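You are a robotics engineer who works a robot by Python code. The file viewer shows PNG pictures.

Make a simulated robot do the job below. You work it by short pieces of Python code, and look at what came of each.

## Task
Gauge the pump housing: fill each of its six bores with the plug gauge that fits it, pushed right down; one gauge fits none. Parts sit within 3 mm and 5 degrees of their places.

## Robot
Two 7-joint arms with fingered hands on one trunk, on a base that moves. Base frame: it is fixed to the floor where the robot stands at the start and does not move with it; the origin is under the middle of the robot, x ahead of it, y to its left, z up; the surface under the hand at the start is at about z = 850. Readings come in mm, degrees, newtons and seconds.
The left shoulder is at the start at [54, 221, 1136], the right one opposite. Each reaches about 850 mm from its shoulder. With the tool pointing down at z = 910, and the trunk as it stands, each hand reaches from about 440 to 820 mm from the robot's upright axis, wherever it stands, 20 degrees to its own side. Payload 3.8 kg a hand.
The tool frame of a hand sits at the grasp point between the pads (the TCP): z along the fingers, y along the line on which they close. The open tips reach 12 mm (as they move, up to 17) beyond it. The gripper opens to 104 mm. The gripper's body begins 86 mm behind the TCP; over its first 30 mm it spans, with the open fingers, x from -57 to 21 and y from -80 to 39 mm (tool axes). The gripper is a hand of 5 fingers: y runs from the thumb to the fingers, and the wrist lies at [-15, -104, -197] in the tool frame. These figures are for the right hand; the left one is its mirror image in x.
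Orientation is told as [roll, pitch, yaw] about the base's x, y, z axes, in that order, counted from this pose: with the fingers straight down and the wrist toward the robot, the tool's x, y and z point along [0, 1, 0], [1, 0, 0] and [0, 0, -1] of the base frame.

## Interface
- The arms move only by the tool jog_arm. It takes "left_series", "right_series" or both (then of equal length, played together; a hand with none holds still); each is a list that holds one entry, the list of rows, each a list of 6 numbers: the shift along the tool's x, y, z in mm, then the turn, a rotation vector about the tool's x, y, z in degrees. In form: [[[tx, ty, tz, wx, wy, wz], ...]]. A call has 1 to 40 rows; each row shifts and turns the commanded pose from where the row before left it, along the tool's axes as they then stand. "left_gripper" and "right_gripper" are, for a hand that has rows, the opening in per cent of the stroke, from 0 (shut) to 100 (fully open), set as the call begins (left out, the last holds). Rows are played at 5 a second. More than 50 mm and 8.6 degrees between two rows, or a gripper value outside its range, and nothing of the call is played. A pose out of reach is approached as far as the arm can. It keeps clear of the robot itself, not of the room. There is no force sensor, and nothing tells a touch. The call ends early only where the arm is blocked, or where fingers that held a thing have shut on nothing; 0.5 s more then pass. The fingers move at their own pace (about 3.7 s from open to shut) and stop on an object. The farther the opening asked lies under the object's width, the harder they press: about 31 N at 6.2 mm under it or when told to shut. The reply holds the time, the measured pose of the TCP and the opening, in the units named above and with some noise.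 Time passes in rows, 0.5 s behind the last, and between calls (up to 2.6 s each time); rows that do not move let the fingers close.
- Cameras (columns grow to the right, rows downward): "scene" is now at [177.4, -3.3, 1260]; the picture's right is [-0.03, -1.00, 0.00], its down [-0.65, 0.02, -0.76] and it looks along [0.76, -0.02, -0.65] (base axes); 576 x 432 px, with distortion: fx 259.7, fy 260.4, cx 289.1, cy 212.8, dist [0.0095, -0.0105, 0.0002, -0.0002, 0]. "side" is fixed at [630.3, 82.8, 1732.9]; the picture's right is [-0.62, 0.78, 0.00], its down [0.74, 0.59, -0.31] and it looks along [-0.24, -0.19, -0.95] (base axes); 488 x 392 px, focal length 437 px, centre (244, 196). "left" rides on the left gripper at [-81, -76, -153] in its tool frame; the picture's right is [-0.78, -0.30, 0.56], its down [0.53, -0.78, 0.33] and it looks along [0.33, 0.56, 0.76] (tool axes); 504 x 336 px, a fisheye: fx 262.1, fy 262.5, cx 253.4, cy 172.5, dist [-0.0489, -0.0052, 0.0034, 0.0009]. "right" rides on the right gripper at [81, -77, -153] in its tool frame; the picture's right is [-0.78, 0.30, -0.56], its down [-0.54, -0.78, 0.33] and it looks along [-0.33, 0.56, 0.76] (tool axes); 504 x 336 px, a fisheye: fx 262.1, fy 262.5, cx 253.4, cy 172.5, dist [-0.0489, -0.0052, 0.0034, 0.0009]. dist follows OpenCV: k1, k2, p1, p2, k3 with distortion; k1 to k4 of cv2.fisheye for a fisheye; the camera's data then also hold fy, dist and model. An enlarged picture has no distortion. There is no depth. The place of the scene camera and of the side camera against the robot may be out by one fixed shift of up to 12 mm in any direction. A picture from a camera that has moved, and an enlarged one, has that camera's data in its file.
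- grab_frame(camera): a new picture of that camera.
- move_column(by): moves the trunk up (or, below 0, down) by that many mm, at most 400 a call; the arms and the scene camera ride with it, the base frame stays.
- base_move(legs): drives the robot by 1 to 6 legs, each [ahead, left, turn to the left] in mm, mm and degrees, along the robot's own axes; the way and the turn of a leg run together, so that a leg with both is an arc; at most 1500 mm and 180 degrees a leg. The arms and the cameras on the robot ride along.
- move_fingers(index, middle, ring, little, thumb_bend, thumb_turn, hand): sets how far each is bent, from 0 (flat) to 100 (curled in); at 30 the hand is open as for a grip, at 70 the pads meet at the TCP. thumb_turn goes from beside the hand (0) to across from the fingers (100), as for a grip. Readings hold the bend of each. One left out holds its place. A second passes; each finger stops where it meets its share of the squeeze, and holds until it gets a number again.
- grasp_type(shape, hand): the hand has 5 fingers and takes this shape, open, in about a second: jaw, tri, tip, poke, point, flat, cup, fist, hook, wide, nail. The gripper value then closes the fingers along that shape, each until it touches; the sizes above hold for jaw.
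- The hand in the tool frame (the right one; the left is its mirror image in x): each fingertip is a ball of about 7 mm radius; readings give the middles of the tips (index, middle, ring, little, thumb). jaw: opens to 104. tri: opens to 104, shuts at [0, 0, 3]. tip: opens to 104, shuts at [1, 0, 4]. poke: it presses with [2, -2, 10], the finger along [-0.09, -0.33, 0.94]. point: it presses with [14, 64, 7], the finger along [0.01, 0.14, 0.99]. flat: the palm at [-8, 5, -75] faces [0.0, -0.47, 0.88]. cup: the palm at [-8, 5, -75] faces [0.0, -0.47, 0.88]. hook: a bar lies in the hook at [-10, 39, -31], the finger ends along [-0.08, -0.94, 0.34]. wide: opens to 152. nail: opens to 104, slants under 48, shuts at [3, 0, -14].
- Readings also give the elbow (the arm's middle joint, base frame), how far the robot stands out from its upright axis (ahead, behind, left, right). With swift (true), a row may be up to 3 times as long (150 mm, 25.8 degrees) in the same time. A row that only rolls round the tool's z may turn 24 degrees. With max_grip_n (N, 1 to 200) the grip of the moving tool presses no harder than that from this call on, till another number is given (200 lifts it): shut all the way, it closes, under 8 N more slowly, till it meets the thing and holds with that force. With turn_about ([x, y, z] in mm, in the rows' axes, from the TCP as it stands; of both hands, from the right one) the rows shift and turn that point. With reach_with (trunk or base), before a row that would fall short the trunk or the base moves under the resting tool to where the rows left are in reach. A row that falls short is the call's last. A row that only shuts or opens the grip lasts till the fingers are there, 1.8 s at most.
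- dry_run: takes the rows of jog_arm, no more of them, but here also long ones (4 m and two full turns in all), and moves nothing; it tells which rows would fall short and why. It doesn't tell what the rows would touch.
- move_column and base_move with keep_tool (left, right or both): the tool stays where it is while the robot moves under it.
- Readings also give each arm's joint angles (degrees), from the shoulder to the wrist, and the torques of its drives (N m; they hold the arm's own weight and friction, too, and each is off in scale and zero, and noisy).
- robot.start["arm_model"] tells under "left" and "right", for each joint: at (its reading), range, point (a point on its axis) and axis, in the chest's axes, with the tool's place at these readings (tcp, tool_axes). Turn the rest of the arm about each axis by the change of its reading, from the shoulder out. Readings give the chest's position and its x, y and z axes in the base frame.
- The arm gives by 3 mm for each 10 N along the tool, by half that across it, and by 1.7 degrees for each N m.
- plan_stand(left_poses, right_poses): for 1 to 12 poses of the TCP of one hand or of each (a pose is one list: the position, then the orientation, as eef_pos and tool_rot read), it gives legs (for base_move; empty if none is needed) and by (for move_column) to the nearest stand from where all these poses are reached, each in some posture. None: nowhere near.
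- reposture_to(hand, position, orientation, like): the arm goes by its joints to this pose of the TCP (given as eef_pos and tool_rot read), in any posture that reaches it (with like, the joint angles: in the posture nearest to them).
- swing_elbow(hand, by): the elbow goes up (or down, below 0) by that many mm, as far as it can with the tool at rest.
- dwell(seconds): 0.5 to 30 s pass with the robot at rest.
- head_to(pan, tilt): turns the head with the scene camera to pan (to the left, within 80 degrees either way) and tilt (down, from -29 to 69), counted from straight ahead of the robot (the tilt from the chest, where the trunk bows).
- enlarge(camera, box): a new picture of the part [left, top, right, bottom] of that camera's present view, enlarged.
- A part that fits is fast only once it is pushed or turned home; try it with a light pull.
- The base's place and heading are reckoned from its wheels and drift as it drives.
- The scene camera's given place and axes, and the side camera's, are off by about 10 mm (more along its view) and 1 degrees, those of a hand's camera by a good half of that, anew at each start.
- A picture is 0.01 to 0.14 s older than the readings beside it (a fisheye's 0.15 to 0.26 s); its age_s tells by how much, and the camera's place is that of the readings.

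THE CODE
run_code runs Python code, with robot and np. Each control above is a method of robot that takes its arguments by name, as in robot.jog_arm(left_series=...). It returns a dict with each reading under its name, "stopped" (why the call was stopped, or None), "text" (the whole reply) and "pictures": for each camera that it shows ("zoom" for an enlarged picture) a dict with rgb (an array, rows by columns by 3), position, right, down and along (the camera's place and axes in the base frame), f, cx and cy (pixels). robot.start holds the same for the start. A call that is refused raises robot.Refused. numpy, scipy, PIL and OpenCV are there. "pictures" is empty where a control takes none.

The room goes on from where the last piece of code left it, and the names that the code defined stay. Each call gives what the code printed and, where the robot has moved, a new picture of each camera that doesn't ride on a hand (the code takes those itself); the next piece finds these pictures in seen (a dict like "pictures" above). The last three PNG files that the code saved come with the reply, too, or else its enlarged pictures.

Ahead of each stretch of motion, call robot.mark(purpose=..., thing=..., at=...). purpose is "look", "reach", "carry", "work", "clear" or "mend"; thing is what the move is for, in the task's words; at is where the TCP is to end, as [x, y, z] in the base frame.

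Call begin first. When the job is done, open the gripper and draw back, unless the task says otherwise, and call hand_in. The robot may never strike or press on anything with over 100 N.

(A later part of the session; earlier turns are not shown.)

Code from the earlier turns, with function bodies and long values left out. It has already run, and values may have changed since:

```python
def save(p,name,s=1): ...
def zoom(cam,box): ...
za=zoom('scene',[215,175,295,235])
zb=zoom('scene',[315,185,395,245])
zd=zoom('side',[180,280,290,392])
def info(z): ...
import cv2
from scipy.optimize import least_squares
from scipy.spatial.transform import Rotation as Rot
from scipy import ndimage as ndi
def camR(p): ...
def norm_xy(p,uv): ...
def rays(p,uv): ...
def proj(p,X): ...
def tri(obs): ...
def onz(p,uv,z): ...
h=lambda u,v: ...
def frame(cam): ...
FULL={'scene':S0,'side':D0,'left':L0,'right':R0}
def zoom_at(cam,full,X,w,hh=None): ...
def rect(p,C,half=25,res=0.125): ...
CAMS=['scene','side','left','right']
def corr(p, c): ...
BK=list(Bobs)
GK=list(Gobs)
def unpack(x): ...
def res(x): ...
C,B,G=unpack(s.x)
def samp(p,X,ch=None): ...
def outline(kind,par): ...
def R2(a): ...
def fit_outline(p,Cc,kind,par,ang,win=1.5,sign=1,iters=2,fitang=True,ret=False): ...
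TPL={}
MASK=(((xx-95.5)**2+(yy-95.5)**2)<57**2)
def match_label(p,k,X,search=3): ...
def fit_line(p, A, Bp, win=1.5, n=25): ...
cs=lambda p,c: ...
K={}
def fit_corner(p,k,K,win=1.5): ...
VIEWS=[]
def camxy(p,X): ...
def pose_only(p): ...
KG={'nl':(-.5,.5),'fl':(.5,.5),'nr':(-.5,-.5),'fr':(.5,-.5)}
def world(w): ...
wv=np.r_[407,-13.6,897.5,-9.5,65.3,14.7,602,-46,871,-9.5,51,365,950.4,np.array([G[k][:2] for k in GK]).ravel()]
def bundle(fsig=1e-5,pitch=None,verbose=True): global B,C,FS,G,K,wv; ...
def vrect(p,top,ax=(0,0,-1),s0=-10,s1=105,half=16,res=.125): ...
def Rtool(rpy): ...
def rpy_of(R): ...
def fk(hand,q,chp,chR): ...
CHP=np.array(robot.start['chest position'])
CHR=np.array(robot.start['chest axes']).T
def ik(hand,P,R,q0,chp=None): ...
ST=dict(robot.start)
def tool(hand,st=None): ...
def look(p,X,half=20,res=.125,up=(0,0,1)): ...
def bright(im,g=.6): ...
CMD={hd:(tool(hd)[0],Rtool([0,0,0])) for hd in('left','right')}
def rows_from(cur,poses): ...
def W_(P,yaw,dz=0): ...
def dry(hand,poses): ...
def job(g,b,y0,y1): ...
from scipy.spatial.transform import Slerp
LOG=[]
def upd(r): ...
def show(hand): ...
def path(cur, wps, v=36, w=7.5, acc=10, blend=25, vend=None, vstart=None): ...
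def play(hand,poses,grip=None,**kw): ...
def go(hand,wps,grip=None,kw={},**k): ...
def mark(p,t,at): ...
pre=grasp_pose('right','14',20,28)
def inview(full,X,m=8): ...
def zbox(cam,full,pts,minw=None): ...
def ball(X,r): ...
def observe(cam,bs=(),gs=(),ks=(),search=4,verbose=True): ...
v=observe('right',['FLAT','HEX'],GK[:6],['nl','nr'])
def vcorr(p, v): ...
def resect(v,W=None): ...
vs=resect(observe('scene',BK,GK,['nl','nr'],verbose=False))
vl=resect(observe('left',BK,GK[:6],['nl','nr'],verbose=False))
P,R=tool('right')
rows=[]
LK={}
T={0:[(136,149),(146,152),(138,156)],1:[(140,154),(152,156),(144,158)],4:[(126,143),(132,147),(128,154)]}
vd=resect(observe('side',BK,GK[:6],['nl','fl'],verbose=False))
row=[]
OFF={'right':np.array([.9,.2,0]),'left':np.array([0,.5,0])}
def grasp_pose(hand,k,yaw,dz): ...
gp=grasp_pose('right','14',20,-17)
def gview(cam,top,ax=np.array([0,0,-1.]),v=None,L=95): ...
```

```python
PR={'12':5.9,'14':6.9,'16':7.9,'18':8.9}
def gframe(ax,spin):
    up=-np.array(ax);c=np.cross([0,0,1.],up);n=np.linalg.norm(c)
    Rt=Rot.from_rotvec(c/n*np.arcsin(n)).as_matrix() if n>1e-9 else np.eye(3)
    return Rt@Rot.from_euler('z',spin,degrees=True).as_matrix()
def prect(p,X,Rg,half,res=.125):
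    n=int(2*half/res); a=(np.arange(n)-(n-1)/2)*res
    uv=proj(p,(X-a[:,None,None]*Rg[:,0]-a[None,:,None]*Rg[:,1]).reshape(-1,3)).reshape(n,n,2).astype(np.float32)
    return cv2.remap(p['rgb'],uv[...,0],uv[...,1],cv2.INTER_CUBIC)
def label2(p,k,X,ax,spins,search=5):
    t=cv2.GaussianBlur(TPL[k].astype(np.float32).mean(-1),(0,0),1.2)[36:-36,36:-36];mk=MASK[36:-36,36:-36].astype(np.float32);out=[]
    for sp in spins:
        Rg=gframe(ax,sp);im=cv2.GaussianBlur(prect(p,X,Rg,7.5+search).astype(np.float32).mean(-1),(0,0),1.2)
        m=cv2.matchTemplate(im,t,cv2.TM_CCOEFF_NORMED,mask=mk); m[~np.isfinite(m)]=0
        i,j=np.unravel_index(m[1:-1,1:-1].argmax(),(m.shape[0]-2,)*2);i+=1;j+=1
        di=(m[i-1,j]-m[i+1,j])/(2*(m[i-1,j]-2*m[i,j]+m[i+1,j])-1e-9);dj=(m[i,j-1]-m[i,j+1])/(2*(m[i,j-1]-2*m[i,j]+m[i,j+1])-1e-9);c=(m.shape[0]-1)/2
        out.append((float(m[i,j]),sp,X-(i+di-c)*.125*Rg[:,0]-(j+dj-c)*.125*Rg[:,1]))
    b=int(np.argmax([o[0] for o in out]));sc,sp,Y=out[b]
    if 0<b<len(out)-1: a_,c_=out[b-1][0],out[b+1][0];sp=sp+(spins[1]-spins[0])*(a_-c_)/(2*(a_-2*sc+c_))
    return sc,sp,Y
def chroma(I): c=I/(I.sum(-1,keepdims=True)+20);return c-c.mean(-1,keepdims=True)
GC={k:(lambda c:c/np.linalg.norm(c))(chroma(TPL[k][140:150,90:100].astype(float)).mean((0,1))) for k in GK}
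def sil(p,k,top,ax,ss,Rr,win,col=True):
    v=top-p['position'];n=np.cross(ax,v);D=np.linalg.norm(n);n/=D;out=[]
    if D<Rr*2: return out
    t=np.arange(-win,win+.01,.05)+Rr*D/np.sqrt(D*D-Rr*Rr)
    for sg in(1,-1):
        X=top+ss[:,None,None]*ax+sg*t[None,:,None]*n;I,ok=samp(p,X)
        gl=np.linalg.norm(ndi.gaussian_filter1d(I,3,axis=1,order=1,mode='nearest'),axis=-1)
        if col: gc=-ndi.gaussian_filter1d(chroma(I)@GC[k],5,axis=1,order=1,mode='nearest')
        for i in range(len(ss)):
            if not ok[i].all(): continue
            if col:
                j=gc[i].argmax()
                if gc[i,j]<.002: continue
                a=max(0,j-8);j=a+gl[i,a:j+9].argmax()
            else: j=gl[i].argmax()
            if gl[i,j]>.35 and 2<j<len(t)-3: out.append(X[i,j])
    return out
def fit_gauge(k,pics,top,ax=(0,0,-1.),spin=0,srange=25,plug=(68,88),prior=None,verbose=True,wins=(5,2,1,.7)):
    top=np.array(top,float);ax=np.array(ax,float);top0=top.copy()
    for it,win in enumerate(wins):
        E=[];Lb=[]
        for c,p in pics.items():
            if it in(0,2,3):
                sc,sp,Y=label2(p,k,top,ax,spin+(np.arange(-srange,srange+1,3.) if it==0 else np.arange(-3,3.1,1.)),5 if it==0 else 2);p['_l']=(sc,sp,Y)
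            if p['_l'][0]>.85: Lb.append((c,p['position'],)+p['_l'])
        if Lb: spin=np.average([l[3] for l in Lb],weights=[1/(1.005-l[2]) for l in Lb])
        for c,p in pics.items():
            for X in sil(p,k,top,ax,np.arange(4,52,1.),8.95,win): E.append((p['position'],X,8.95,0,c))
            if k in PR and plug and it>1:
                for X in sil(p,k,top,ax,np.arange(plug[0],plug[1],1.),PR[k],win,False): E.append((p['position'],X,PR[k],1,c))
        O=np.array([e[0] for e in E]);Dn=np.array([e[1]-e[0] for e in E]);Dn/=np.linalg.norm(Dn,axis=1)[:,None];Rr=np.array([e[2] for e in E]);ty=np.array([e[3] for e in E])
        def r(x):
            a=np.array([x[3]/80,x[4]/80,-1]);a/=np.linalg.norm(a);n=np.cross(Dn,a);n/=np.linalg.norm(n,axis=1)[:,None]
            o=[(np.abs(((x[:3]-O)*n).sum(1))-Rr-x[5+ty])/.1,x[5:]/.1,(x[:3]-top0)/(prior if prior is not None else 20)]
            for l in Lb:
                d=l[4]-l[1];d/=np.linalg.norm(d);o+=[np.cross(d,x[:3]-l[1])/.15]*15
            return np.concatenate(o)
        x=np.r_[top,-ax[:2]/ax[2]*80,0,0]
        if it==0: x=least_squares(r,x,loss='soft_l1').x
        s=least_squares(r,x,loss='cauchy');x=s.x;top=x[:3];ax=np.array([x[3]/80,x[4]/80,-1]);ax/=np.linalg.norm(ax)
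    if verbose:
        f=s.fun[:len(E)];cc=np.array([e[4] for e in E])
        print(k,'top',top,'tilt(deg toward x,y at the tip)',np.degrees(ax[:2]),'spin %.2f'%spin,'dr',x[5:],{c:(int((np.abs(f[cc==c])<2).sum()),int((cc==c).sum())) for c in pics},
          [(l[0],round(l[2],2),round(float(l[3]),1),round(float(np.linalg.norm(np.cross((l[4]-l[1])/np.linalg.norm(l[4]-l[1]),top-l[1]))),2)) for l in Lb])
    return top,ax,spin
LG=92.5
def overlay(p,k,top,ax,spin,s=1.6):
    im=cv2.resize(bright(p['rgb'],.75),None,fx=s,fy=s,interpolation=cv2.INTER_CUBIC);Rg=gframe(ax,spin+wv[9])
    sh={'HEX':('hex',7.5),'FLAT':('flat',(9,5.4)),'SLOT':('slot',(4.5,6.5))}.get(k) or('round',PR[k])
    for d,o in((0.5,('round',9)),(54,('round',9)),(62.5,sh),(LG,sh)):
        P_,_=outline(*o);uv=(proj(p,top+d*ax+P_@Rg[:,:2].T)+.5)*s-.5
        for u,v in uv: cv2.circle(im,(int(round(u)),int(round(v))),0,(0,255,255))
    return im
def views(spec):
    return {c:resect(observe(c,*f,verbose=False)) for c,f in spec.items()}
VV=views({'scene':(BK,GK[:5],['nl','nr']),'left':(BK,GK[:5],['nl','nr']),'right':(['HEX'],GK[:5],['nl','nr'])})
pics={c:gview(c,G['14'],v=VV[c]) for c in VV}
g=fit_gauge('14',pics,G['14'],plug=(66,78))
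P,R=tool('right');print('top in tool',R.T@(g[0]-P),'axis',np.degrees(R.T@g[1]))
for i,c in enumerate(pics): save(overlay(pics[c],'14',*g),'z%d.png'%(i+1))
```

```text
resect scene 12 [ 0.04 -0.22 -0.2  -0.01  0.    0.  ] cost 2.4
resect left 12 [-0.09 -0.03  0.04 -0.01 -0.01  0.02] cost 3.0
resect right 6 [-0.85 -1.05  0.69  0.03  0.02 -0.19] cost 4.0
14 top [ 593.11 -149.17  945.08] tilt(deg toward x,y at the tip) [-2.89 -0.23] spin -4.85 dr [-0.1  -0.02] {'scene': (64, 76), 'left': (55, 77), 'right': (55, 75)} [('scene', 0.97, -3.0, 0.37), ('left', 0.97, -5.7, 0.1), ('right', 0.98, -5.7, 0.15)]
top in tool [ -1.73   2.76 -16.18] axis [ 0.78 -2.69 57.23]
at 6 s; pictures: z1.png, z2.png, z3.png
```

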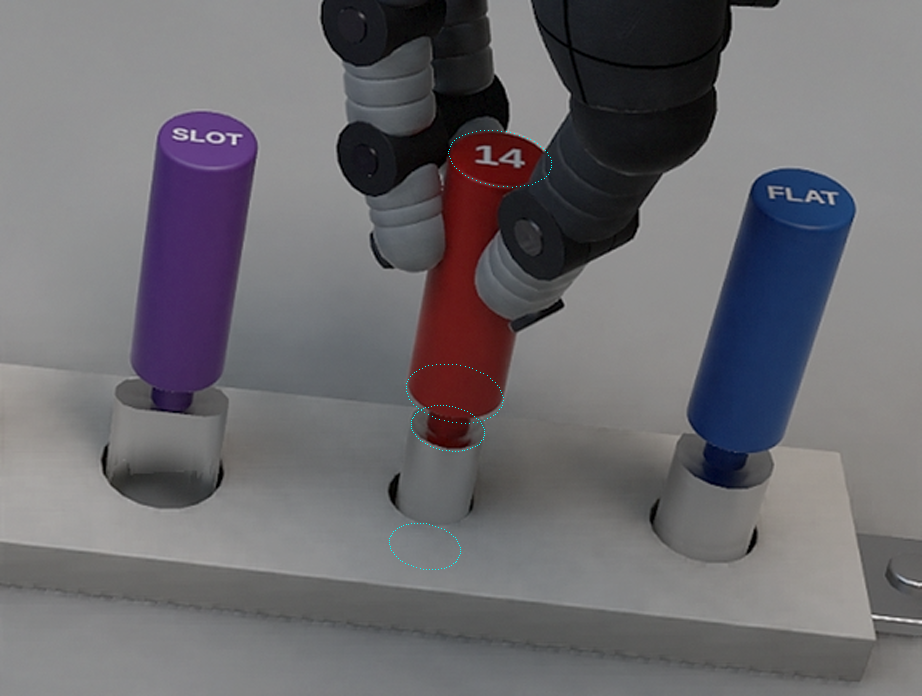

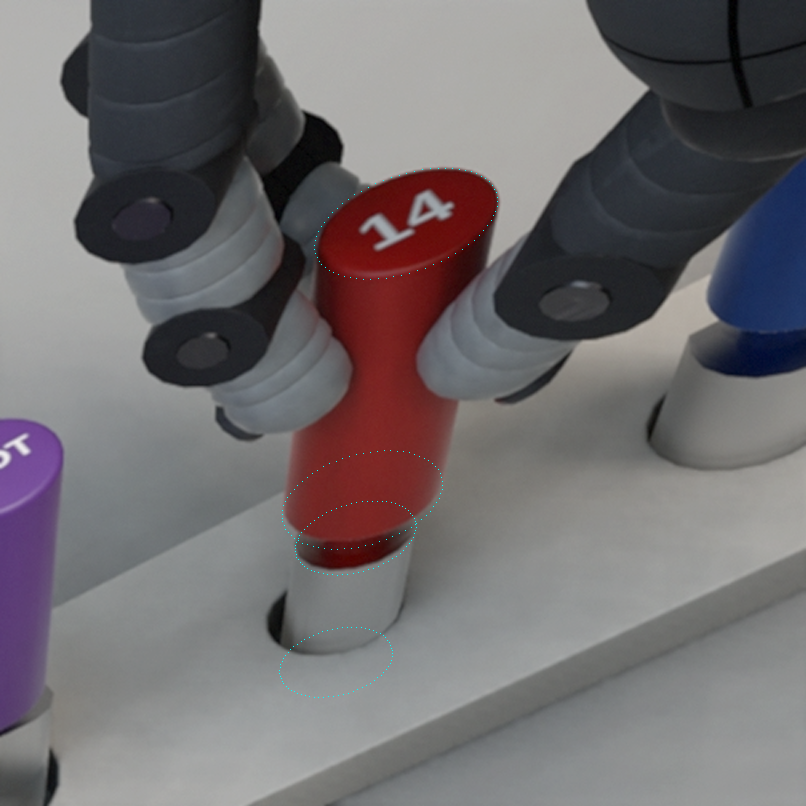

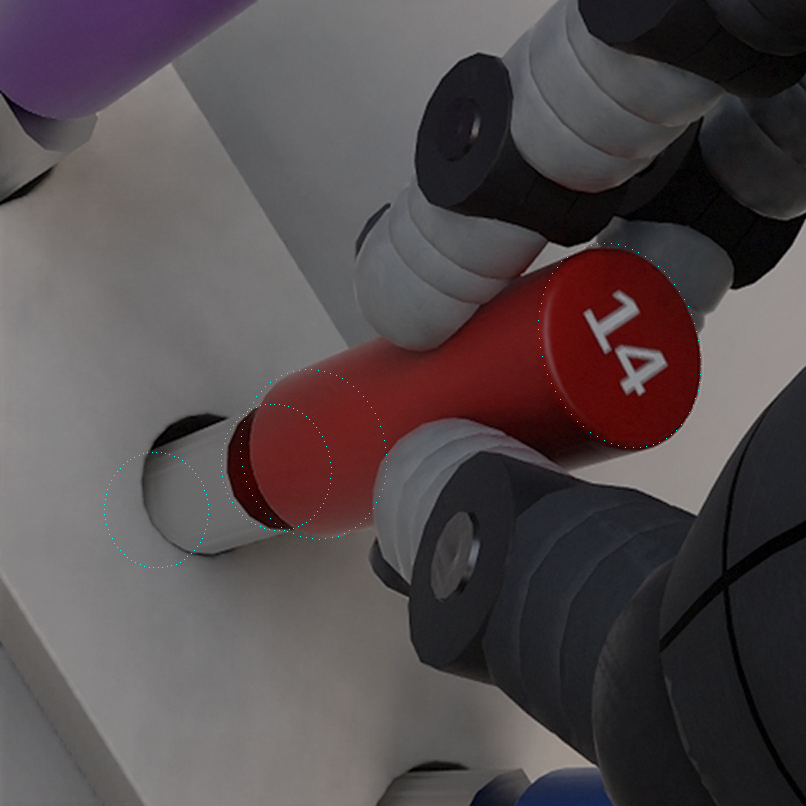

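```python
VIEWS.append(VV['right'])
def hold(hand,g):
    # gauge pose relative to the commanded tool pose
    P,R=CMD[hand];return dict(top=R.T@(g[0]-P),Rg=R.T@gframe(g[1],g[2]))
def place_pose(H,b,h,spin=None,yaw=None):
    # tool pose for an upright gauge with its tip h above bore b
    if spin is None:
        R=H['Rg'].T; spin=yaw-rpy_of(R)[2]
    R=gframe([0,0,-1.],spin)@H['Rg'].T
    return (B[b]+[0,0,h+LG]-R@H['top'],R)
H=hold('right',g);print(H['top'])
hv=place_pose(H,'NL',12,yaw=25);print(hv[0],rpy_of(hv[1]))
P,R=CMD['right']
mid=lambda a,b,f,z:(np.r_[(a[0]+(b[0]-a[0])*f)[:2],z],Slerp([0,1],Rot.from_matrix([a[1],b[1]]))(f).as_matrix())
wps=[(P+[0,0,48],R),mid(CMD['right'],hv,.3,1006),mid(CMD['right'],hv,.93,1006),hv]
mark('carry','plug gauge 14',place_pose(H,'NL',-20,yaw=25)[0])
ps=path(CMD['right'],wps,v=30,acc=7,blend=22,vstart=(8,14));print(len(ps),dry('right',ps))
r=play('right',ps);print(ST['right_fingertips'],ST['right_joint angles'],ST['chest position'])
def gnow(hand,H):
    P,R=CMD[hand];Rg=R@H['Rg'];ax=-Rg[:,2];M=gframe(ax,0).T@Rg
    return P+R@H['top'],ax,np.degrees(np.arctan2(M[1,0],M[0,0]))
g=gnow('right',H)
for i,c in enumerate(['scene','right']): save(overlay(gview(c,g[0],g[1],L=120),'14',*g),'z%d.png'%(i+1))
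save(np.hstack([frame('left')['rgb'],frame('right')['rgb']]),'z3.png',1.5)
```

```text
[ -0.58   2.73 -17.09]
[386.33  56.72 978.92] [-0.78 -2.79 25.  ]
17 every row is in reach
right fingertips at the last pose, as now bent (base frame): [[388.0, 70.0, 976.0], [401.0, 55.0, 977.0], [387.0, 31.0, 1040.0], [390.0, 20.0, 1046.0], [375.0, 52.0, 977.0]]
right t 9.2 pos [ 448.7   -5.3 1006.5] rot [-0.5, -2.2, 23.3] | cmd [386.33  56.72 978.92] [-0.78 -2.79 25.  ] | d [ 62.37 -62.02  27.58] w 0.2 stopped stopped in row 12 (right hand): the held thing left the tool; the commanded pose is now the measured one
clock: 9.2
left_eef_pos: [447.6, 153.5, 1124.9]
left_tool_rot: [0.0, -0.1, 0.0]
left_gripper_width: 103.9
left_shape: jaw
left_bend: [30.0, 30.0, 30.0, 30.0, 30.0, 97.0]
left_fingertips: [[-6.0, 58.0, 3.3], [11.5, 59.3, 4.1], [27.9, 59.6, 0.0], [42.6, 57.3, -19.2], [-0.6, -58.4, 1.5]]
left_joint angles: [86.8, 44.3, -40.5, 123.4, 66.1, -115.4, 58.7]
left_joint torques: [9.35, 0.16, 6.67, 0.72, -0.45, 0.46, -0.1]
left_elbow: [279.9, 410.1, 1108.3]
right_eef_pos: [448.7, -5.3, 1006.5]
right_tool_rot: [-0.5, -2.2, 23.3]
right_gripper_width: 0.2
right_shape: tri
right_bend: [71.0, 71.0, 96.0, 97.0, 70.0, 100.0]
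right_fingertips: [[9.0, 3.0, 3.8], [-8.9, 4.2, 4.5], [-24.9, -7.1, -57.1], [-36.7, -7.9, -63.6], [-1.5, -1.7, 2.5]]
right_joint angles: [79.7, 33.1, -59.8, 124.7, -127.7, 94.1, -125.8]
right_joint torques: [9.38, 0.14, 8.27, 0.83, -0.39, -0.37, 0.0]
right_elbow: [303.4, -358.5, 1065.0]
right joints allow a turn about the tool's z of: [100.0, -40.0]
trunk travel left (down, up): [-214.0, 242.0]
robot x, y, heading: [1.6, 2.5, 0.2]
stands out: [523.0, 328.0, 488.0, 422.0]
chest position: [15.2, 0.4, 1140.0]
chest axes: [[0.988, -0.0001, -0.1544], [0.0, 1.0, -0.0003], [0.1544, 0.0003, 0.988]]
head pan, tilt: [-1.7, 32.0]
stopped in row 12 (right hand): the held thing left the tool; the commanded pose is now the measured one
[[9.0, 3.0, 3.8], [-8.9, 4.2, 4.5], [-24.9, -7.1, -57.1], [-36.7, -7.9, -63.6], [-1.5, -1.7, 2.5]] [79.7, 33.1, -59.8, 124.7, -127.7, 94.1, -125.8] [15.2, 0.4, 1140.0]
at 10 s; pictures: scene, side, z1.png, z2.png, z3.png
```

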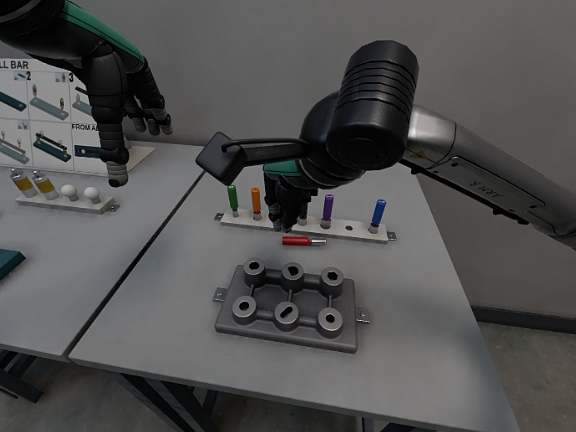

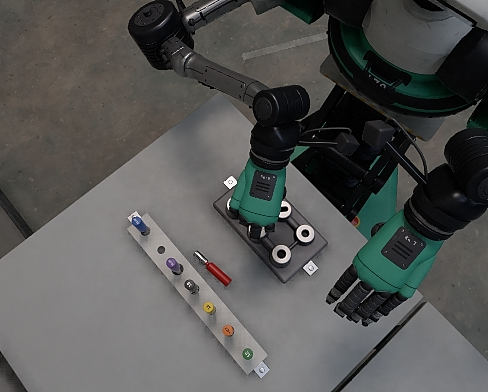

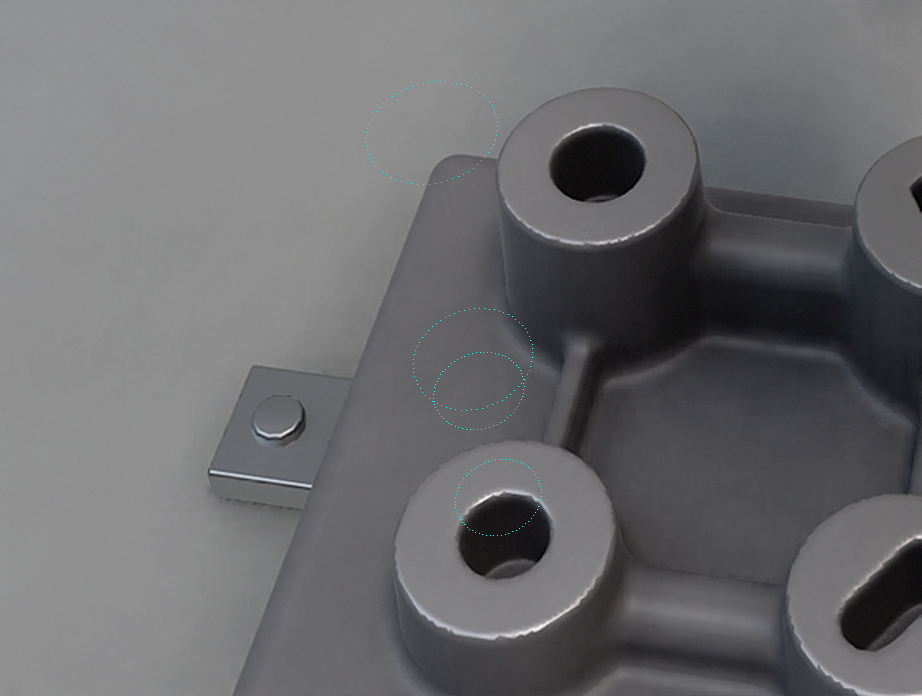

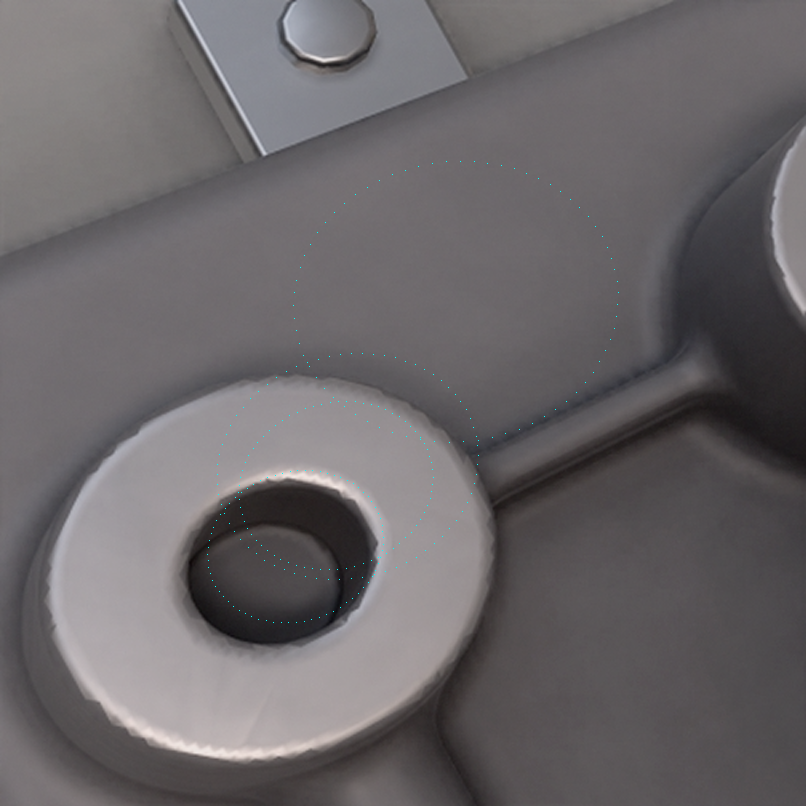

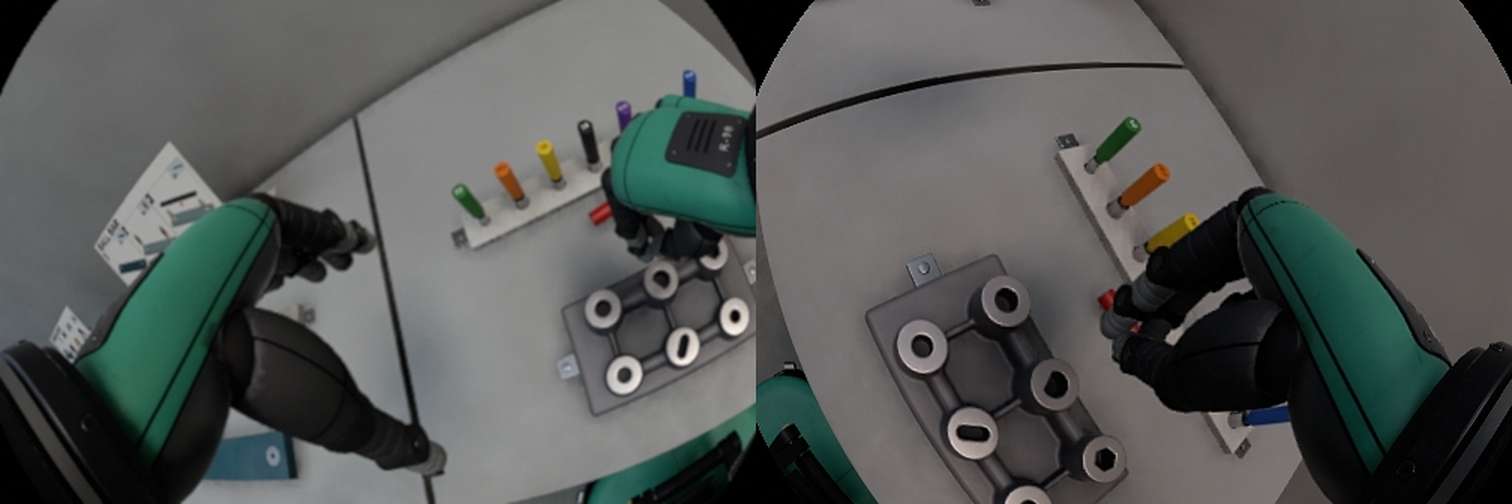

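```python
CMD['right']=tool('right')
def play(hand,poses,grip=None,**kw):
    a={hand+'_series':[rows_from(CMD[hand],poses)]}
    if grip is not None: a[hand+'_gripper']=grip
    r=robot.jog_arm(**a,**kw);CMD[hand]=poses[-1];upd(r);show(hand)
    if r['stopped']:
        print(r['text']);CMD[hand]=tool(hand);raise RuntimeError('stopped')
    return r
pics_grasp=pics;VV_grasp=VV
VV=views({'scene':(BK,['12','HEX','SLOT','FLAT'],['nl','nr']),'side':(['FL','NL'],['12','HEX','16','18','SLOT','FLAT'],list(KG)),'right':(BK,['12','HEX'],['nl'])})
VIEWS.append(VV['right'])
sd=vcorr(FULL['side'],VV['side']);a,b=onz(sd,[(228,282),(194,252)],859);print(a,b,np.linalg.norm(a-b))
ps_=vcorr(zbox('side',sd,np.r_[ball(a,30),ball(b,30)]),VV['side']);pc_=vcorr(zbox('scene',vcorr(FULL['scene'],VV['scene']),np.r_[ball(a,25),ball(b,25)]),VV['scene'])
M=np.round((a+b)/2);print(M)
save(bright(rect(ps_,M,65,.125)[150:750],.8),'z1.png');save(bright(pc_['rgb'],.8),'z2.png',2)
for c in('scene','side'):
    W=world(wv);q=vcorr(FULL[c],VV[c]);print(c,[(o[0][1],np.round((o[1]-camxy(q,W[o[0]]))*np.linalg.norm(W[o[0]]-q['position']),2).tolist()) for o in VV[c]['obs'] if o[0][0]=='G'])
```

```text
resect scene 11 [-0.04 -0.03 -0.05  0.01  0.   -0.01] cost 2.0
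resect side 12 [ 0.07  0.02  0.1   0.   -0.   -0.  ] cost 0.8
resect right 8 [-0.83  0.33  1.12  0.02  0.01 -0.17] cost 5.4
[554.6   -4.57 859.  ] [551.64 -96.15 859.  ] 91.62087017306797
[553. -50. 859.]
scene [('12', [0.01, 0.01]), ('HEX', [-0.02, 0.03]), ('SLOT', [-0.02, -0.02]), ('FLAT', [0.04, 0.02])]
side [('12', [-0.02, -0.01]), ('HEX', [-0.01, 0.02]), ('16', [0.01, 0.02]), ('18', [0.02, -0.02]), ('SLOT', [0.01, -0.0]), ('FLAT', [-0.01, -0.01])]
at 10 s; pictures: z1.png, z2.png
```

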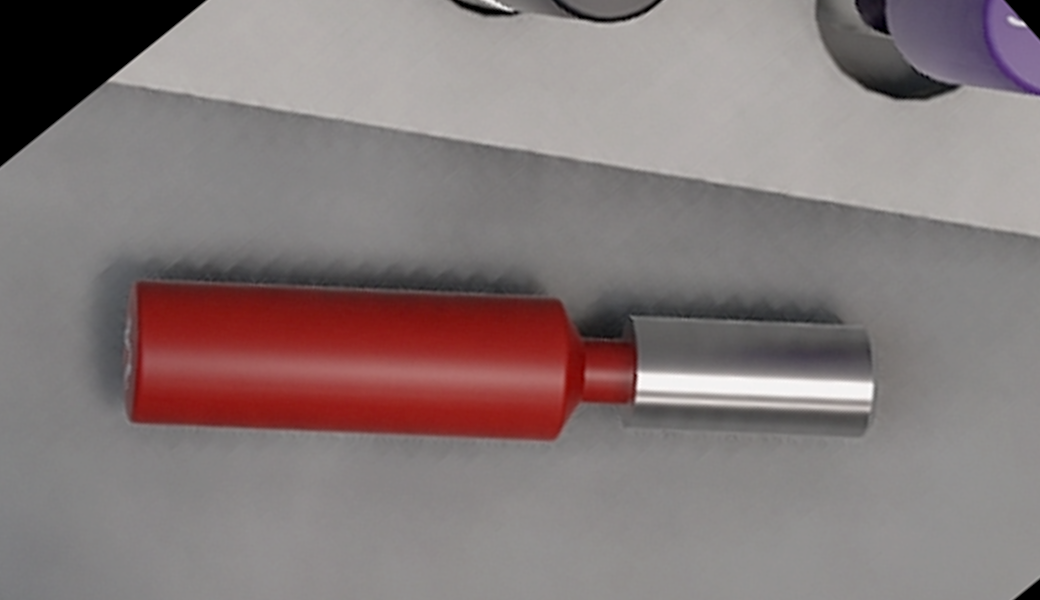

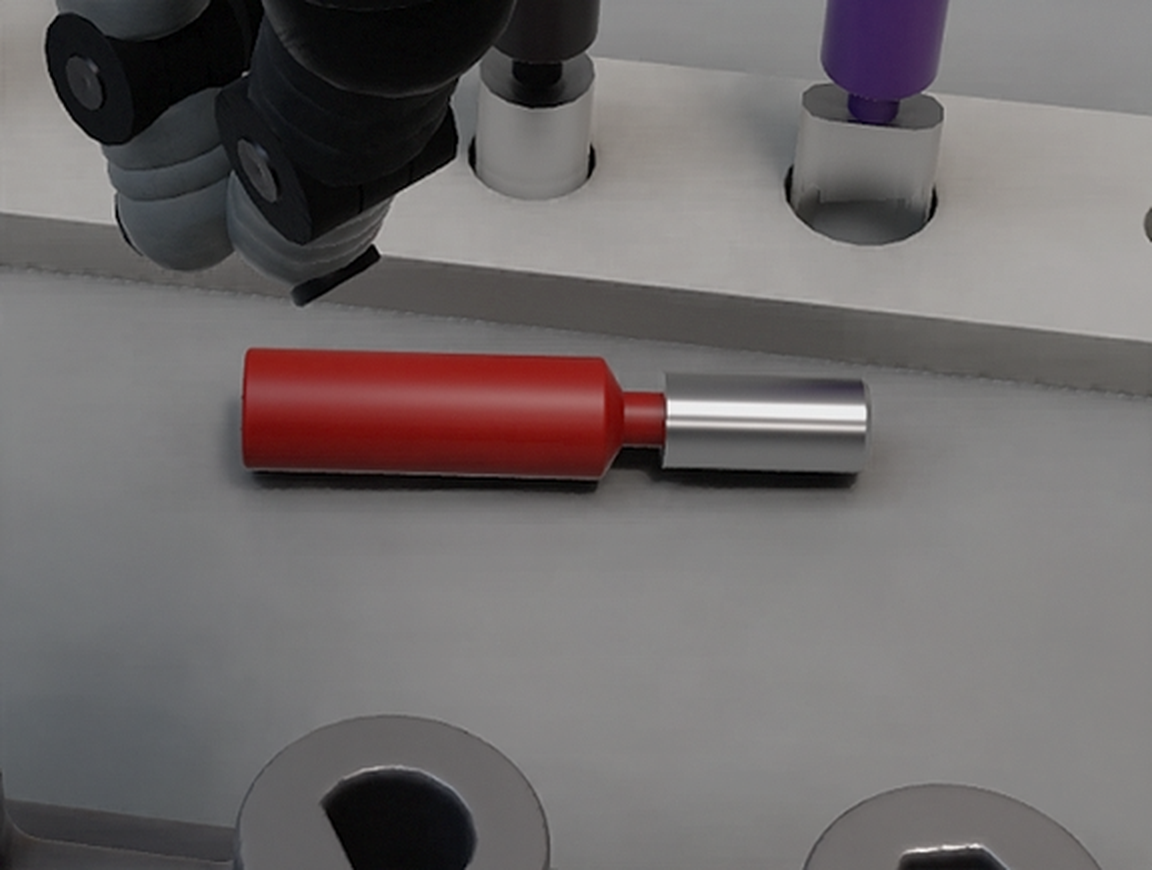

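```python
bundle(pitch=66.03)
VV['left']=resect(observe('left',['FL','FLAT','NL','SLOT','NR'],['12','HEX','16','18'],['nl'],verbose=False))
for c in('scene','side'): resect(VV[c])
P,R=tool('right');X=P+R@[0,0,-45];HL={}
for c in CAMS:
    fc=vcorr(FULL[c],VV[c]);pts=np.r_[ball(X+[0,0,50],55),ball(X-[0,0,55],40)]
    z=vcorr(zbox(c,fc,pts),VV[c]) if c!='right' else vcorr(zoom(c,[210,110,380,290]),VV[c])
    HL[c]=look(z,X,80,.2,up=(1,0,0) if c=='side' else (0,0,1))
save(bright(np.hstack([HL['scene']['rgb'],HL['left']['rgb']]),.5),'z1.png');save(bright(np.hstack([HL['side']['rgb'],HL['right']['rgb']]),.5),'z2.png')
```

```text
cost 36.56930231073312 housing [409.73 -12.8  891.98  -9.55  66.03  15.08] sd [1.4  1.54 2.38 0.14 0.02 0.2 ] rack [607.01 -46.02 863.82  -9.51  51.8  369.97 944.45]
scene [-0.05  1.76 -4.85  0.67 -0.16 -0.75] -0.0
side [11.23 -3.72  3.08  0.14 -0.07 -0.29] 0.0
left [-0.94 -3.11  1.41  0.06 -0.65  0.54] -0.0
right [ 1.83 -5.8   4.95 -0.52 -0.13 -0.13] -0.0
scene [-0.    0.01 -0.02  0.01 -0.   -0.01] 15 rms 0.05 max 0.08
side [ 0.03 -0.01  0.01  0.   -0.   -0.  ] 17 rms 0.08 max 0.20
left [-0.01 -0.04  0.02  0.   -0.03  0.02] 15 rms 0.10 max 0.18
right [ 0.34  0.08  0.09  0.01 -0.02 -0.08] 14 rms 0.07 max 0.17
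right [ 0.34  0.18 -0.66 -0.07  0.02  0.29] 9 rms 0.04 max 0.09
right [-0.58 -0.61  0.12  0.03 -0.01 -0.06] 6 rms 0.03 max 0.06
right [-0.12  0.2   0.44  0.01  0.01 -0.04] 8 rms 0.08 max 0.18
resect left 9 [-0.12  0.08  0.05  0.01  0.    0.01] cost 1.2
resect scene 11 [-0.05 -0.06 -0.06  0.01  0.   -0.  ] cost 1.8
resect side 12 [ 0.07  0.02  0.1   0.   -0.   -0.  ] cost 1.3
at 10 s; pictures: z1.png, z2.png
```

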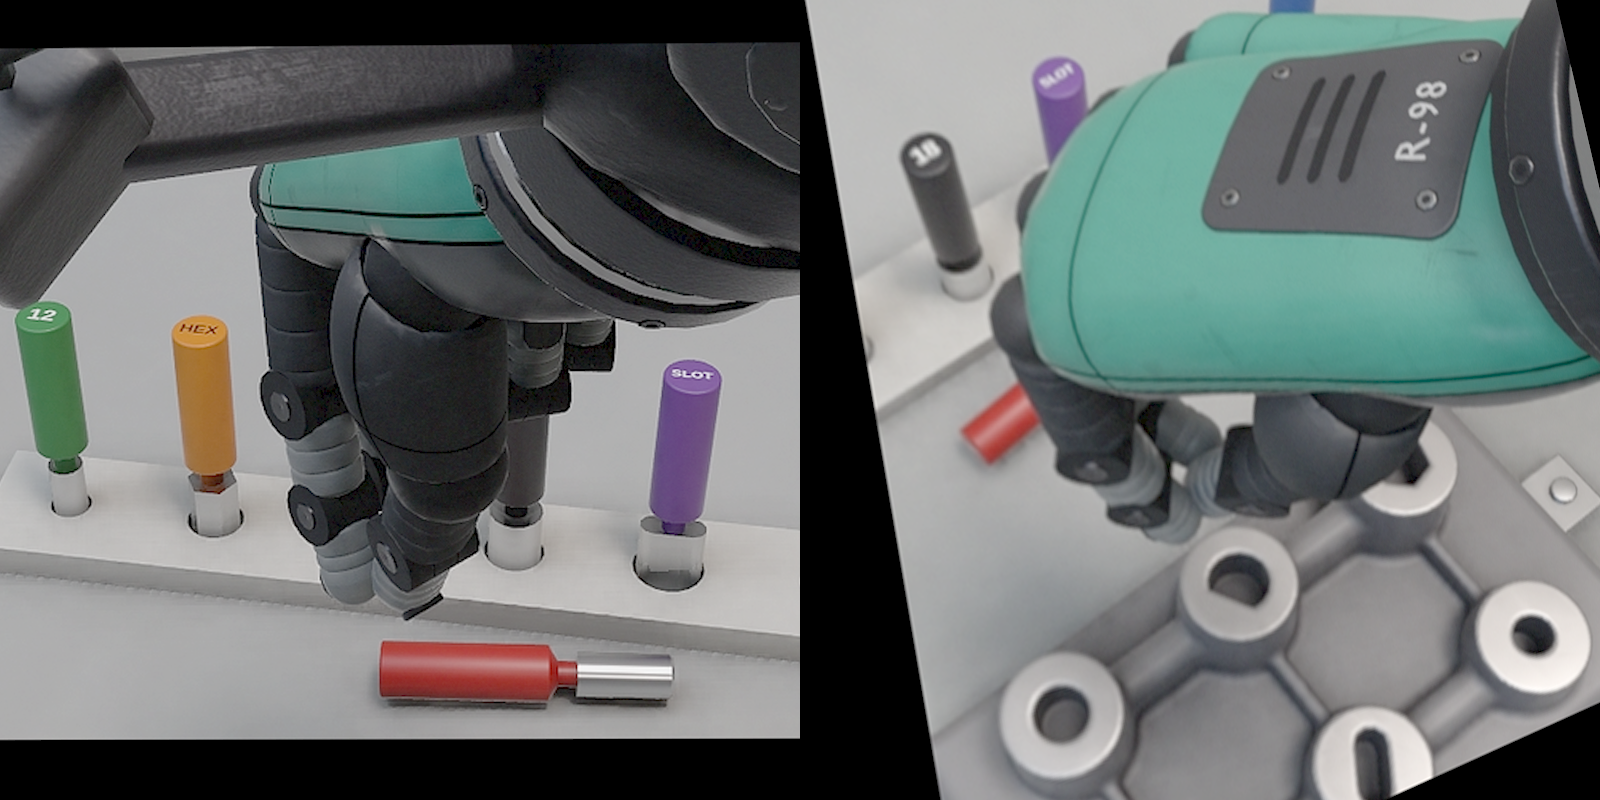

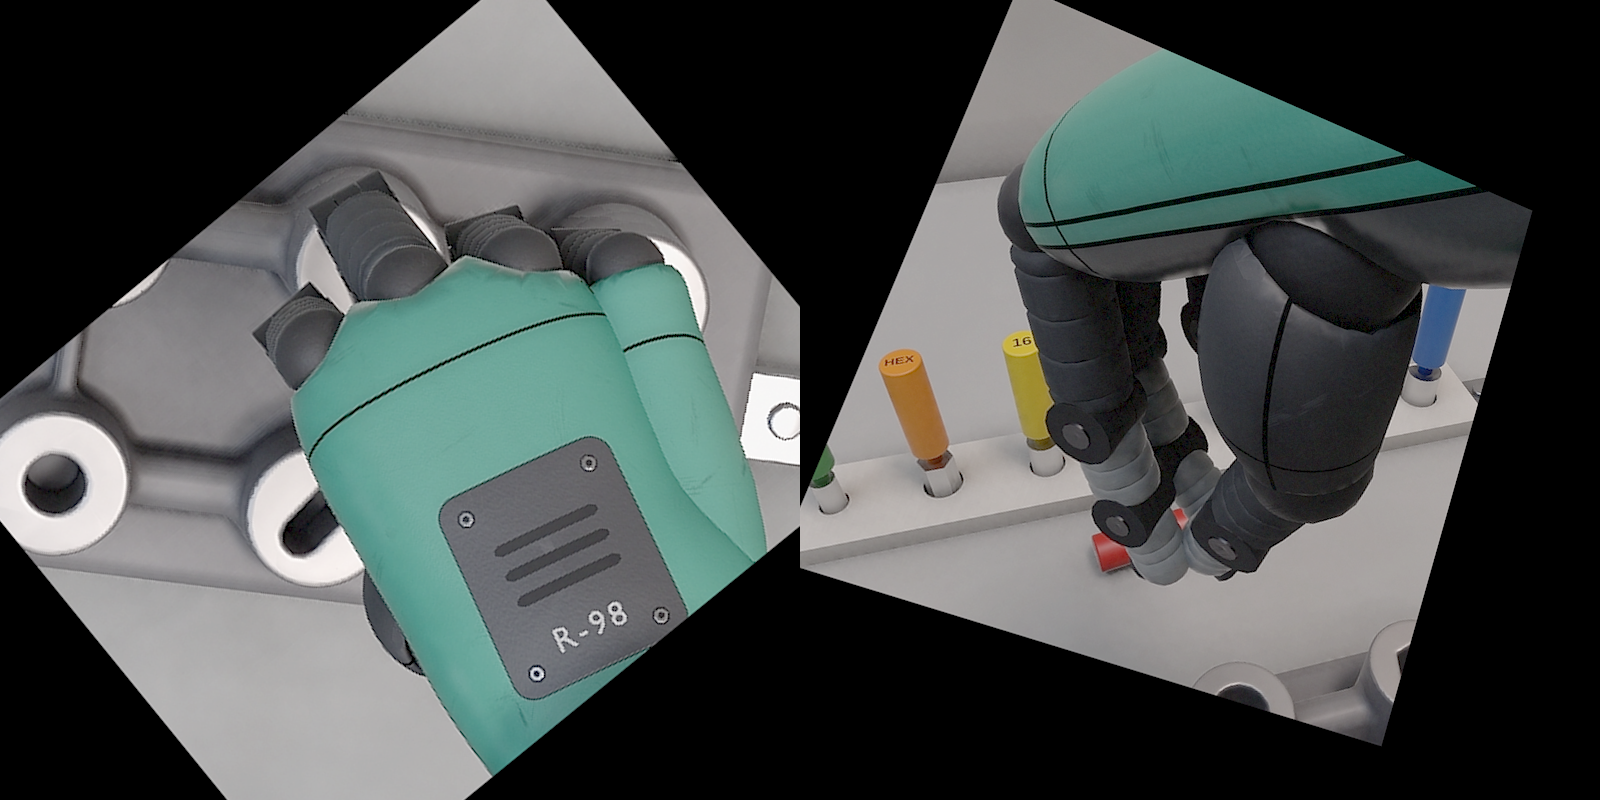

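```python
for nm,o in {'iPIP':[(282,407),(290,468),(275,435)],'iDIP':[(305,517),(335,513),(318,525)],'tIP':[(388,558),(452,497),(421,548)]}.items():
    X,e=tri([(HL[c],uv) for c,uv in zip(['scene','left','right'],o)]);print(nm,R.T@(X-P),e)
for nm,uv,z in[('mPIP',[(310,210),(382,171)],-35),('iPIP',[(252,334),(310,283)],-35),('rPIP',[(445,230),(520,207)],-35),('lPIP',[(552,232),(620,230)],-45),('iMCP',[(300,348),(287,318)],-78),('mMCP',[(400,280),(388,245)],-78),('rMCP',[(525,258),(514,226)],-78),('lMCP',[(628,262),(620,230)],-85),('thumb',[(363,600),(420,675)],-70)]:
    print(nm,((onz(HL['side'],uv,P[2]-z)-P)@R).round(1).tolist())
for nm,o in {'rPIPout':[('scene',(568,395)),('side',(523,228))],'lPIPout':[('scene',(614,350)),('side',(620,255))],'iMCP':[('left',(222,315)),('side',(300,350))]}.items():
    X,e=tri([(HL[c],uv) for c,uv in o]);print(nm,R.T@(X-P),e)
for c in('right',):
    print('cam in tool',R.T@(VV[c]['pose']['position']-P),R.T@(vcorr(FULL[c],VV[c])['position']-P))
for l in LOG: print(l['clock'],l['right_eef_pos'],l['right_tool_rot'],l['right_gripper_width'],l['right_bend'],l['right_fingertips'])
for v in VIEWS[3:]: print(v['pose']['position'])
```

```text
iPIP [ 18.97  16.56 -36.81] [0.2, 0.4, 0.3]
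iDIP [ 17.5    7.73 -12.73] [0.7, 0.7, 0.2]
tIP [  7.93 -15.08 -17.8 ] [1.0, 1.8, 0.9]
mPIP [[0.7, 40.2, -33.5], [-15.6, 41.4, -33.3]]
iPIP [[21.5, 22.0, -34.4], [6.7, 26.6, -34.1]]
rPIP [[-22.4, 25.0, -33.9], [-38.1, 22.9, -33.8]]
lPIP [[-41.3, 18.5, -44.0], [-53.9, 13.0, -44.1]]
iMCP [[13.8, 28.1, -77.1], [13.7, 34.5, -76.9]]
mMCP [[-8.7, 32.1, -76.8], [-9.3, 39.2, -76.5]]
rMCP [[-32.0, 25.9, -76.8], [-32.5, 32.5, -76.5]]
lMCP [[-49.1, 19.0, -83.9], [-50.0, 25.3, -83.7]]
thumb [[22.9, -25.8, -71.2], [18.9, -44.8, -71.9]]
rPIPout [-41.98  13.14 -21.73] [4.4, 4.4]
lPIPout [-52.88   5.92 -36.96] [0.2, 0.2]
iMCP [ 13.35  29.3  -83.88] [0.8, 0.8]
cam in tool [  79.43  -78.07 -153.81] [  79.31  -70.22 -152.52]
0.9 [567.2, -205.5, 1155.9] [0.0, 0.0, 0.0] 102.3 [31.0, 30.0, 92.0, 92.0, 30.0, 97.0] [[8.4, 58.5, 3.1], [-8.6, 59.3, 4.0], [-24.3, -7.0, -49.8], [-36.7, -8.6, -54.6], [0.9, -58.8, 2.8]]
3.2 [585.8, -147.5, 973.7] [0.1, 0.1, 20.0] 42.3 [54.0, 54.0, 95.0, 96.0, 53.0, 100.0] [[8.0, 27.8, 3.6], [-9.6, 28.0, 3.8], [-25.0, -7.4, -55.5], [-36.5, -8.1, -61.7], [0.0, -29.9, 3.6]]
4.8 [589.7, -148.3, 929.1] [0.0, 0.1, 20.0] 30.5 [57.0, 57.0, 95.0, 96.0, 58.0, 100.0] [[7.8, 23.4, 3.9], [-8.8, 22.3, 4.1], [-25.0, -7.4, -55.5], [-36.5, -8.1, -61.7], [0.0, -24.4, 3.3]]
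6.5 [589.9, -148.5, 928.9] [0.0, 0.1, 20.0] 6.4 [69.0, 65.0, 98.0, 99.0, 66.0, 100.0] [[11.3, 7.4, 4.1], [-8.1, 13.2, 3.7], [-25.0, -6.8, -59.8], [-36.3, -7.8, -65.2], [0.5, -11.8, 1.8]]
9.2 [448.7, -5.3, 1006.5] [-0.5, -2.2, 23.3] 0.2 [71.0, 71.0, 96.0, 97.0, 70.0, 100.0] [[9.0, 3.0, 3.8], [-8.9, 4.2, 4.5], [-24.9, -7.1, -57.1], [-36.7, -7.9, -63.6], [-1.5, -1.7, 2.5]]
[ 490.8 -125.4 1309.1]
[ 487.2  -97.3 1125.4]
[ 491.  -101.1 1081.5]
[ 339.7   35.7 1156.5]
at 10 s; pictures: none, as the robot has not moved
```

```python
rd=[robot.start,LOG[1],LOG[3],LOG[4]]
cm=[(np.array([567.2,-205.5,1155.9]),Rtool([0,0,0])),pre,gp,ps[11]]
Rc0=None
for v,l,c in zip(VIEWS[3:],rd,cm):
    q=vcorr({},v);Pr,Rr=tool('right',l)
    if Rc0 is None: Rc0=Rr.T@camR(q);pc0=Rr.T@(q['position']-Pr);Rn0=Rr.T@camR(v['pose']);pn0=Rr.T@(v['pose']['position']-Pr)
    Rt=camR(q)@Rc0.T;Pt=q['position']-Rt@pc0
    Rn=camR(v['pose'])@Rn0.T;Pn=v['pose']['position']-Rn@pn0
    print('true',Pt,rpy_of(Rt),'| from told cam',Pn,rpy_of(Rn),'| read',Pr,l['right_tool_rot'],'| cmd',c[0],rpy_of(c[1]))
    print('    in tool: true-read',Rr.T@(Pt-Pr),'told-read',Rr.T@(Pn-Pr),'true-cmd',Rr.T@(Pt-c[0]))
print(pc0,pn0)
```

```text
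true [ 567.2 -205.5 1155.9] [0.  0.1 0. ] | from told cam [ 567.2 -205.5 1155.9] [-0.   0.1  0. ] | read [ 567.2 -205.5 1155.9] [0.0, 0.1, 0.0] | cmd [ 567.2 -205.5 1155.9] [0. 0. 0.]
    in tool: true-read [0. 0. 0.] told-read [-0.  0.  0.] true-cmd [0. 0. 0.]
true [ 585.49 -146.14  972.42] [ 0.23  0.09 19.8 ] | from told cam [ 586.25 -146.07  971.99] [ 0.08  0.17 20.14] | read [ 585.8 -147.5  973.7] [0.1, 0.1, 20.0] | cmd [ 586.55 -146.95  972.89] [ 0.  0. 20.]
    in tool: true-read [1.38 0.18 1.28] told-read [1.19 0.92 1.71] true-cmd [ 1.12 -0.72  0.48]
true [ 590.04 -148.84  927.87] [ 0.08  0.11 20.06] | from told cam [ 590.09 -149.99  928.16] [ 0.07  0.14 20.07] | read [ 589.9 -148.5  928.9] [0.0, 0.1, 20.0] | cmd [ 590.35 -149.56  927.98] [ 0.  0. 20.]
    in tool: true-read [-0.37  0.02  1.03] told-read [-1.47 -0.33  0.74] true-cmd [ 0.78 -0.05  0.12]
true [ 447.36   -5.98 1006.37] [-0.35 -2.18 23.29] | from told cam [ 447.4    -6.1  1006.91] [-0.35 -2.15 23.33] | read [ 448.7   -5.3 1006.5] [-0.5, -2.2, 23.3] | cmd [ 437.93    4.55 1006.  ] [-0.56 -2.09 23.73]
    in tool: true-read [-0.09 -1.5   0.07] told-read [-0.23 -1.5  -0.47] true-cmd [-13.41   4.51  -0.08]
[  79.79  -68.79 -152.35] [  80.1   -76.67 -153.07]
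at 10 s; pictures: none, as the robot has not moved
```

```python
def fit_axis(k,pics,top,ax,plug=(66,89),hs=(4,51),wins=(3,1.5,.8),prior=20,verbose=True,extra=None):
    top=np.array(top,float);ax=np.array(ax,float);ax/=np.linalg.norm(ax);t0=top.copy();a0=ax.copy()
    u=np.cross(a0,[1,0,0]);u/=np.linalg.norm(u);w_=np.cross(a0,u);x=np.zeros(6)
    def ta(x):
        t=t0+x[0]*u+x[1]*w_;a=t0+80*a0+x[2]*u+x[3]*w_-t;return t,a/np.linalg.norm(a)
    for it,win in enumerate(wins):
        E=[]
        for c,p in pics.items():
            for X in sil(p,k,top,ax,np.arange(hs[0],hs[1],1.),8.9,win): E.append((p['position'],X,8.9,0,c))
            if it>0:
                for X in sil(p,k,top,ax,np.arange(plug[0],plug[1],1.),PR[k],win,False): E.append((p['position'],X,PR[k],1,c))
        O=np.array([e[0] for e in E]);Dn=np.array([e[1]-e[0] for e in E]);Dn/=np.linalg.norm(Dn,axis=1)[:,None];Rr=np.array([e[2] for e in E]);ty=np.array([e[3] for e in E])
        def r(x):
            t,a=ta(x);n=np.cross(Dn,a);n/=np.linalg.norm(n,axis=1)[:,None]
            return np.r_[(np.abs(((t-O)*n).sum(1))-Rr-x[4+ty])/.1,x[4:]/.1,x[:4]/prior]
        if it==0: x=least_squares(r,x,loss='soft_l1').x
        s=least_squares(r,x,loss='cauchy');x=s.x;top,ax=ta(x)
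    f=s.fun[:len(E)];cc=np.array([e[4] for e in E])
    if verbose: print('axis top',top,'dir',np.round(ax,4).tolist(),'x',x,{c:(int((np.abs(f[cc==c])<2).sum()),int((cc==c).sum())) for c in pics})
    return top,ax
pl={'scene':vcorr(pc_,VV['scene']),'side':vcorr(ps_,VV['side'])}
lt,la=fit_axis('14',pl,[555.2,-1.6,859],[-3.5,-92.7,0])
ims=[vrect(pl[c],lt,la,-5,100,12) for c in pl];im=bright(np.hstack(ims),.7).copy()
for s_ in range(0,100,10): cv2.line(im,(180,(s_+5)*8),(204,(s_+5)*8),(0,255,255))
save(im,'z1.png')
# table height from the rack's foot
print(tri([(vcorr(za,VIEWS[0]),h(86,732)),(vcorr(zd,VIEWS[1]),h(718,526))]),K['nl'])
print(onz(vcorr(za,VIEWS[0]),h(86,732),850),onz(vcorr(zb,VIEWS[0]),h(1029,862),850),K['nr'])
Rp=Rtool([-14,-5,-2.2]);Pp=lt+22*la-Rp@[0,0,3]
def upright(Rp,axw,psi):
    c=np.cross(axw,[0,0,-1.]);Rr=Rot.from_rotvec(c/np.linalg.norm(c)*np.arccos(-axw[2])).as_matrix()
    return Rot.from_euler('z',psi,degrees=True).as_matrix()@Rr@Rp
for psi in(-50,-35,-20,-5,10,25):
    Ru=upright(Rp,la,psi)
    seq=[(Pp+[-15,0,90],Rp),(Pp,Rp),(Pp+[-15,0,60],Rp),mid((Pp,Rp),(B['NL'],Ru),.5,1000),(B['NL']+[0,0,100],Ru),(B['NL']+[0,0,52],Ru)]
    print(psi,rpy_of(Ru),dry('right',seq).split('\n')[0][:250])
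    q=np.array(ST['right_joint angles'])
    for P_,R_ in seq: q,e=ik('right',P_,R_,q)
    print('   ',q.round(),round(e,2),np.round(fk('right',q,CHP,CHR)[2][3]),np.round(fk('right',q,CHP,CHR)[2][5]))
```

```text
axis top [554.92  -1.59 861.84] dir [-0.0397, -0.9992, -0.0097] x [ 2.84  0.28  2.06  0.44 -0.16  0.02] {'scene': (138, 140), 'side': (139, 140)}
(array([611.99, 140.46, 852.74]), [0.3, 0.3]) [612.02 140.7  863.82]
[[614.99 141.12 850.  ]] [[ 553.5  -225.52  850.  ]] [ 550.91 -224.19  863.82]
-50 [ 75.46  -0.12 -57.27] right hand would fall short: row 5 (row 5: the arm would meet the robot's body; short by 4.0 mm and 2.0 degrees; another posture of the arm reaches the last pose; with reach_with the robot looks for a place from which the rows are in reach)
    [ 125.  -18. -129.  128. -134.  111.   59.] 0.0 [ 306. -109. 1238.] [168.  40. 979.]
-35 [ 75.46  -0.12 -42.27] every row is in reach
    [ 125.   -9. -135.  136. -156.  105.   53.] 0.0 [ 320. -156. 1242.] [180. -16. 979.]
-20 [ 75.46  -0.12 -27.27] right hand would fall short: row 5, 6 (row 5: joint 4, 5 at its end (1 is at the shoulder); short by 39.0 mm and 19.0 degrees; another posture of the arm reaches the last pose; with reach_with the robot looks for a place from which the rows are in re
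    [ 144.  -23. -146.  140. -164.   90.   74.] 2.62 [ 257.  -91. 1304.] [205. -65. 980.]
-5 [ 75.46  -0.12 -12.27] right hand would fall short: row 5, 6 (row 5: joint 4, 5 at its end (1 is at the shoulder); short by 35.0 mm and 17.0 degrees; another posture of the arm reaches the last pose; with reach_with the robot looks for a place from which the rows are in re
    [ -14.    6.  -26.  140. -161.   41. -121.] 0.0 [ -34. -236.  857.] [ 245. -110.  979.]
10 [75.46 -0.12  2.73] every row is in reach
    [   6.   32.  -30.  134. -138.   35. -112.] 0.0 [  68. -361.  880.] [ 293. -142.  979.]
25 [75.46 -0.12 17.73] every row is in reach
    [  61.   57.  -80.  125.  -98.    6. -120.] 0.0 [ 201. -450. 1029.] [ 348. -159.  979.]
at 10 s; pictures: scene, side, z1.png
```

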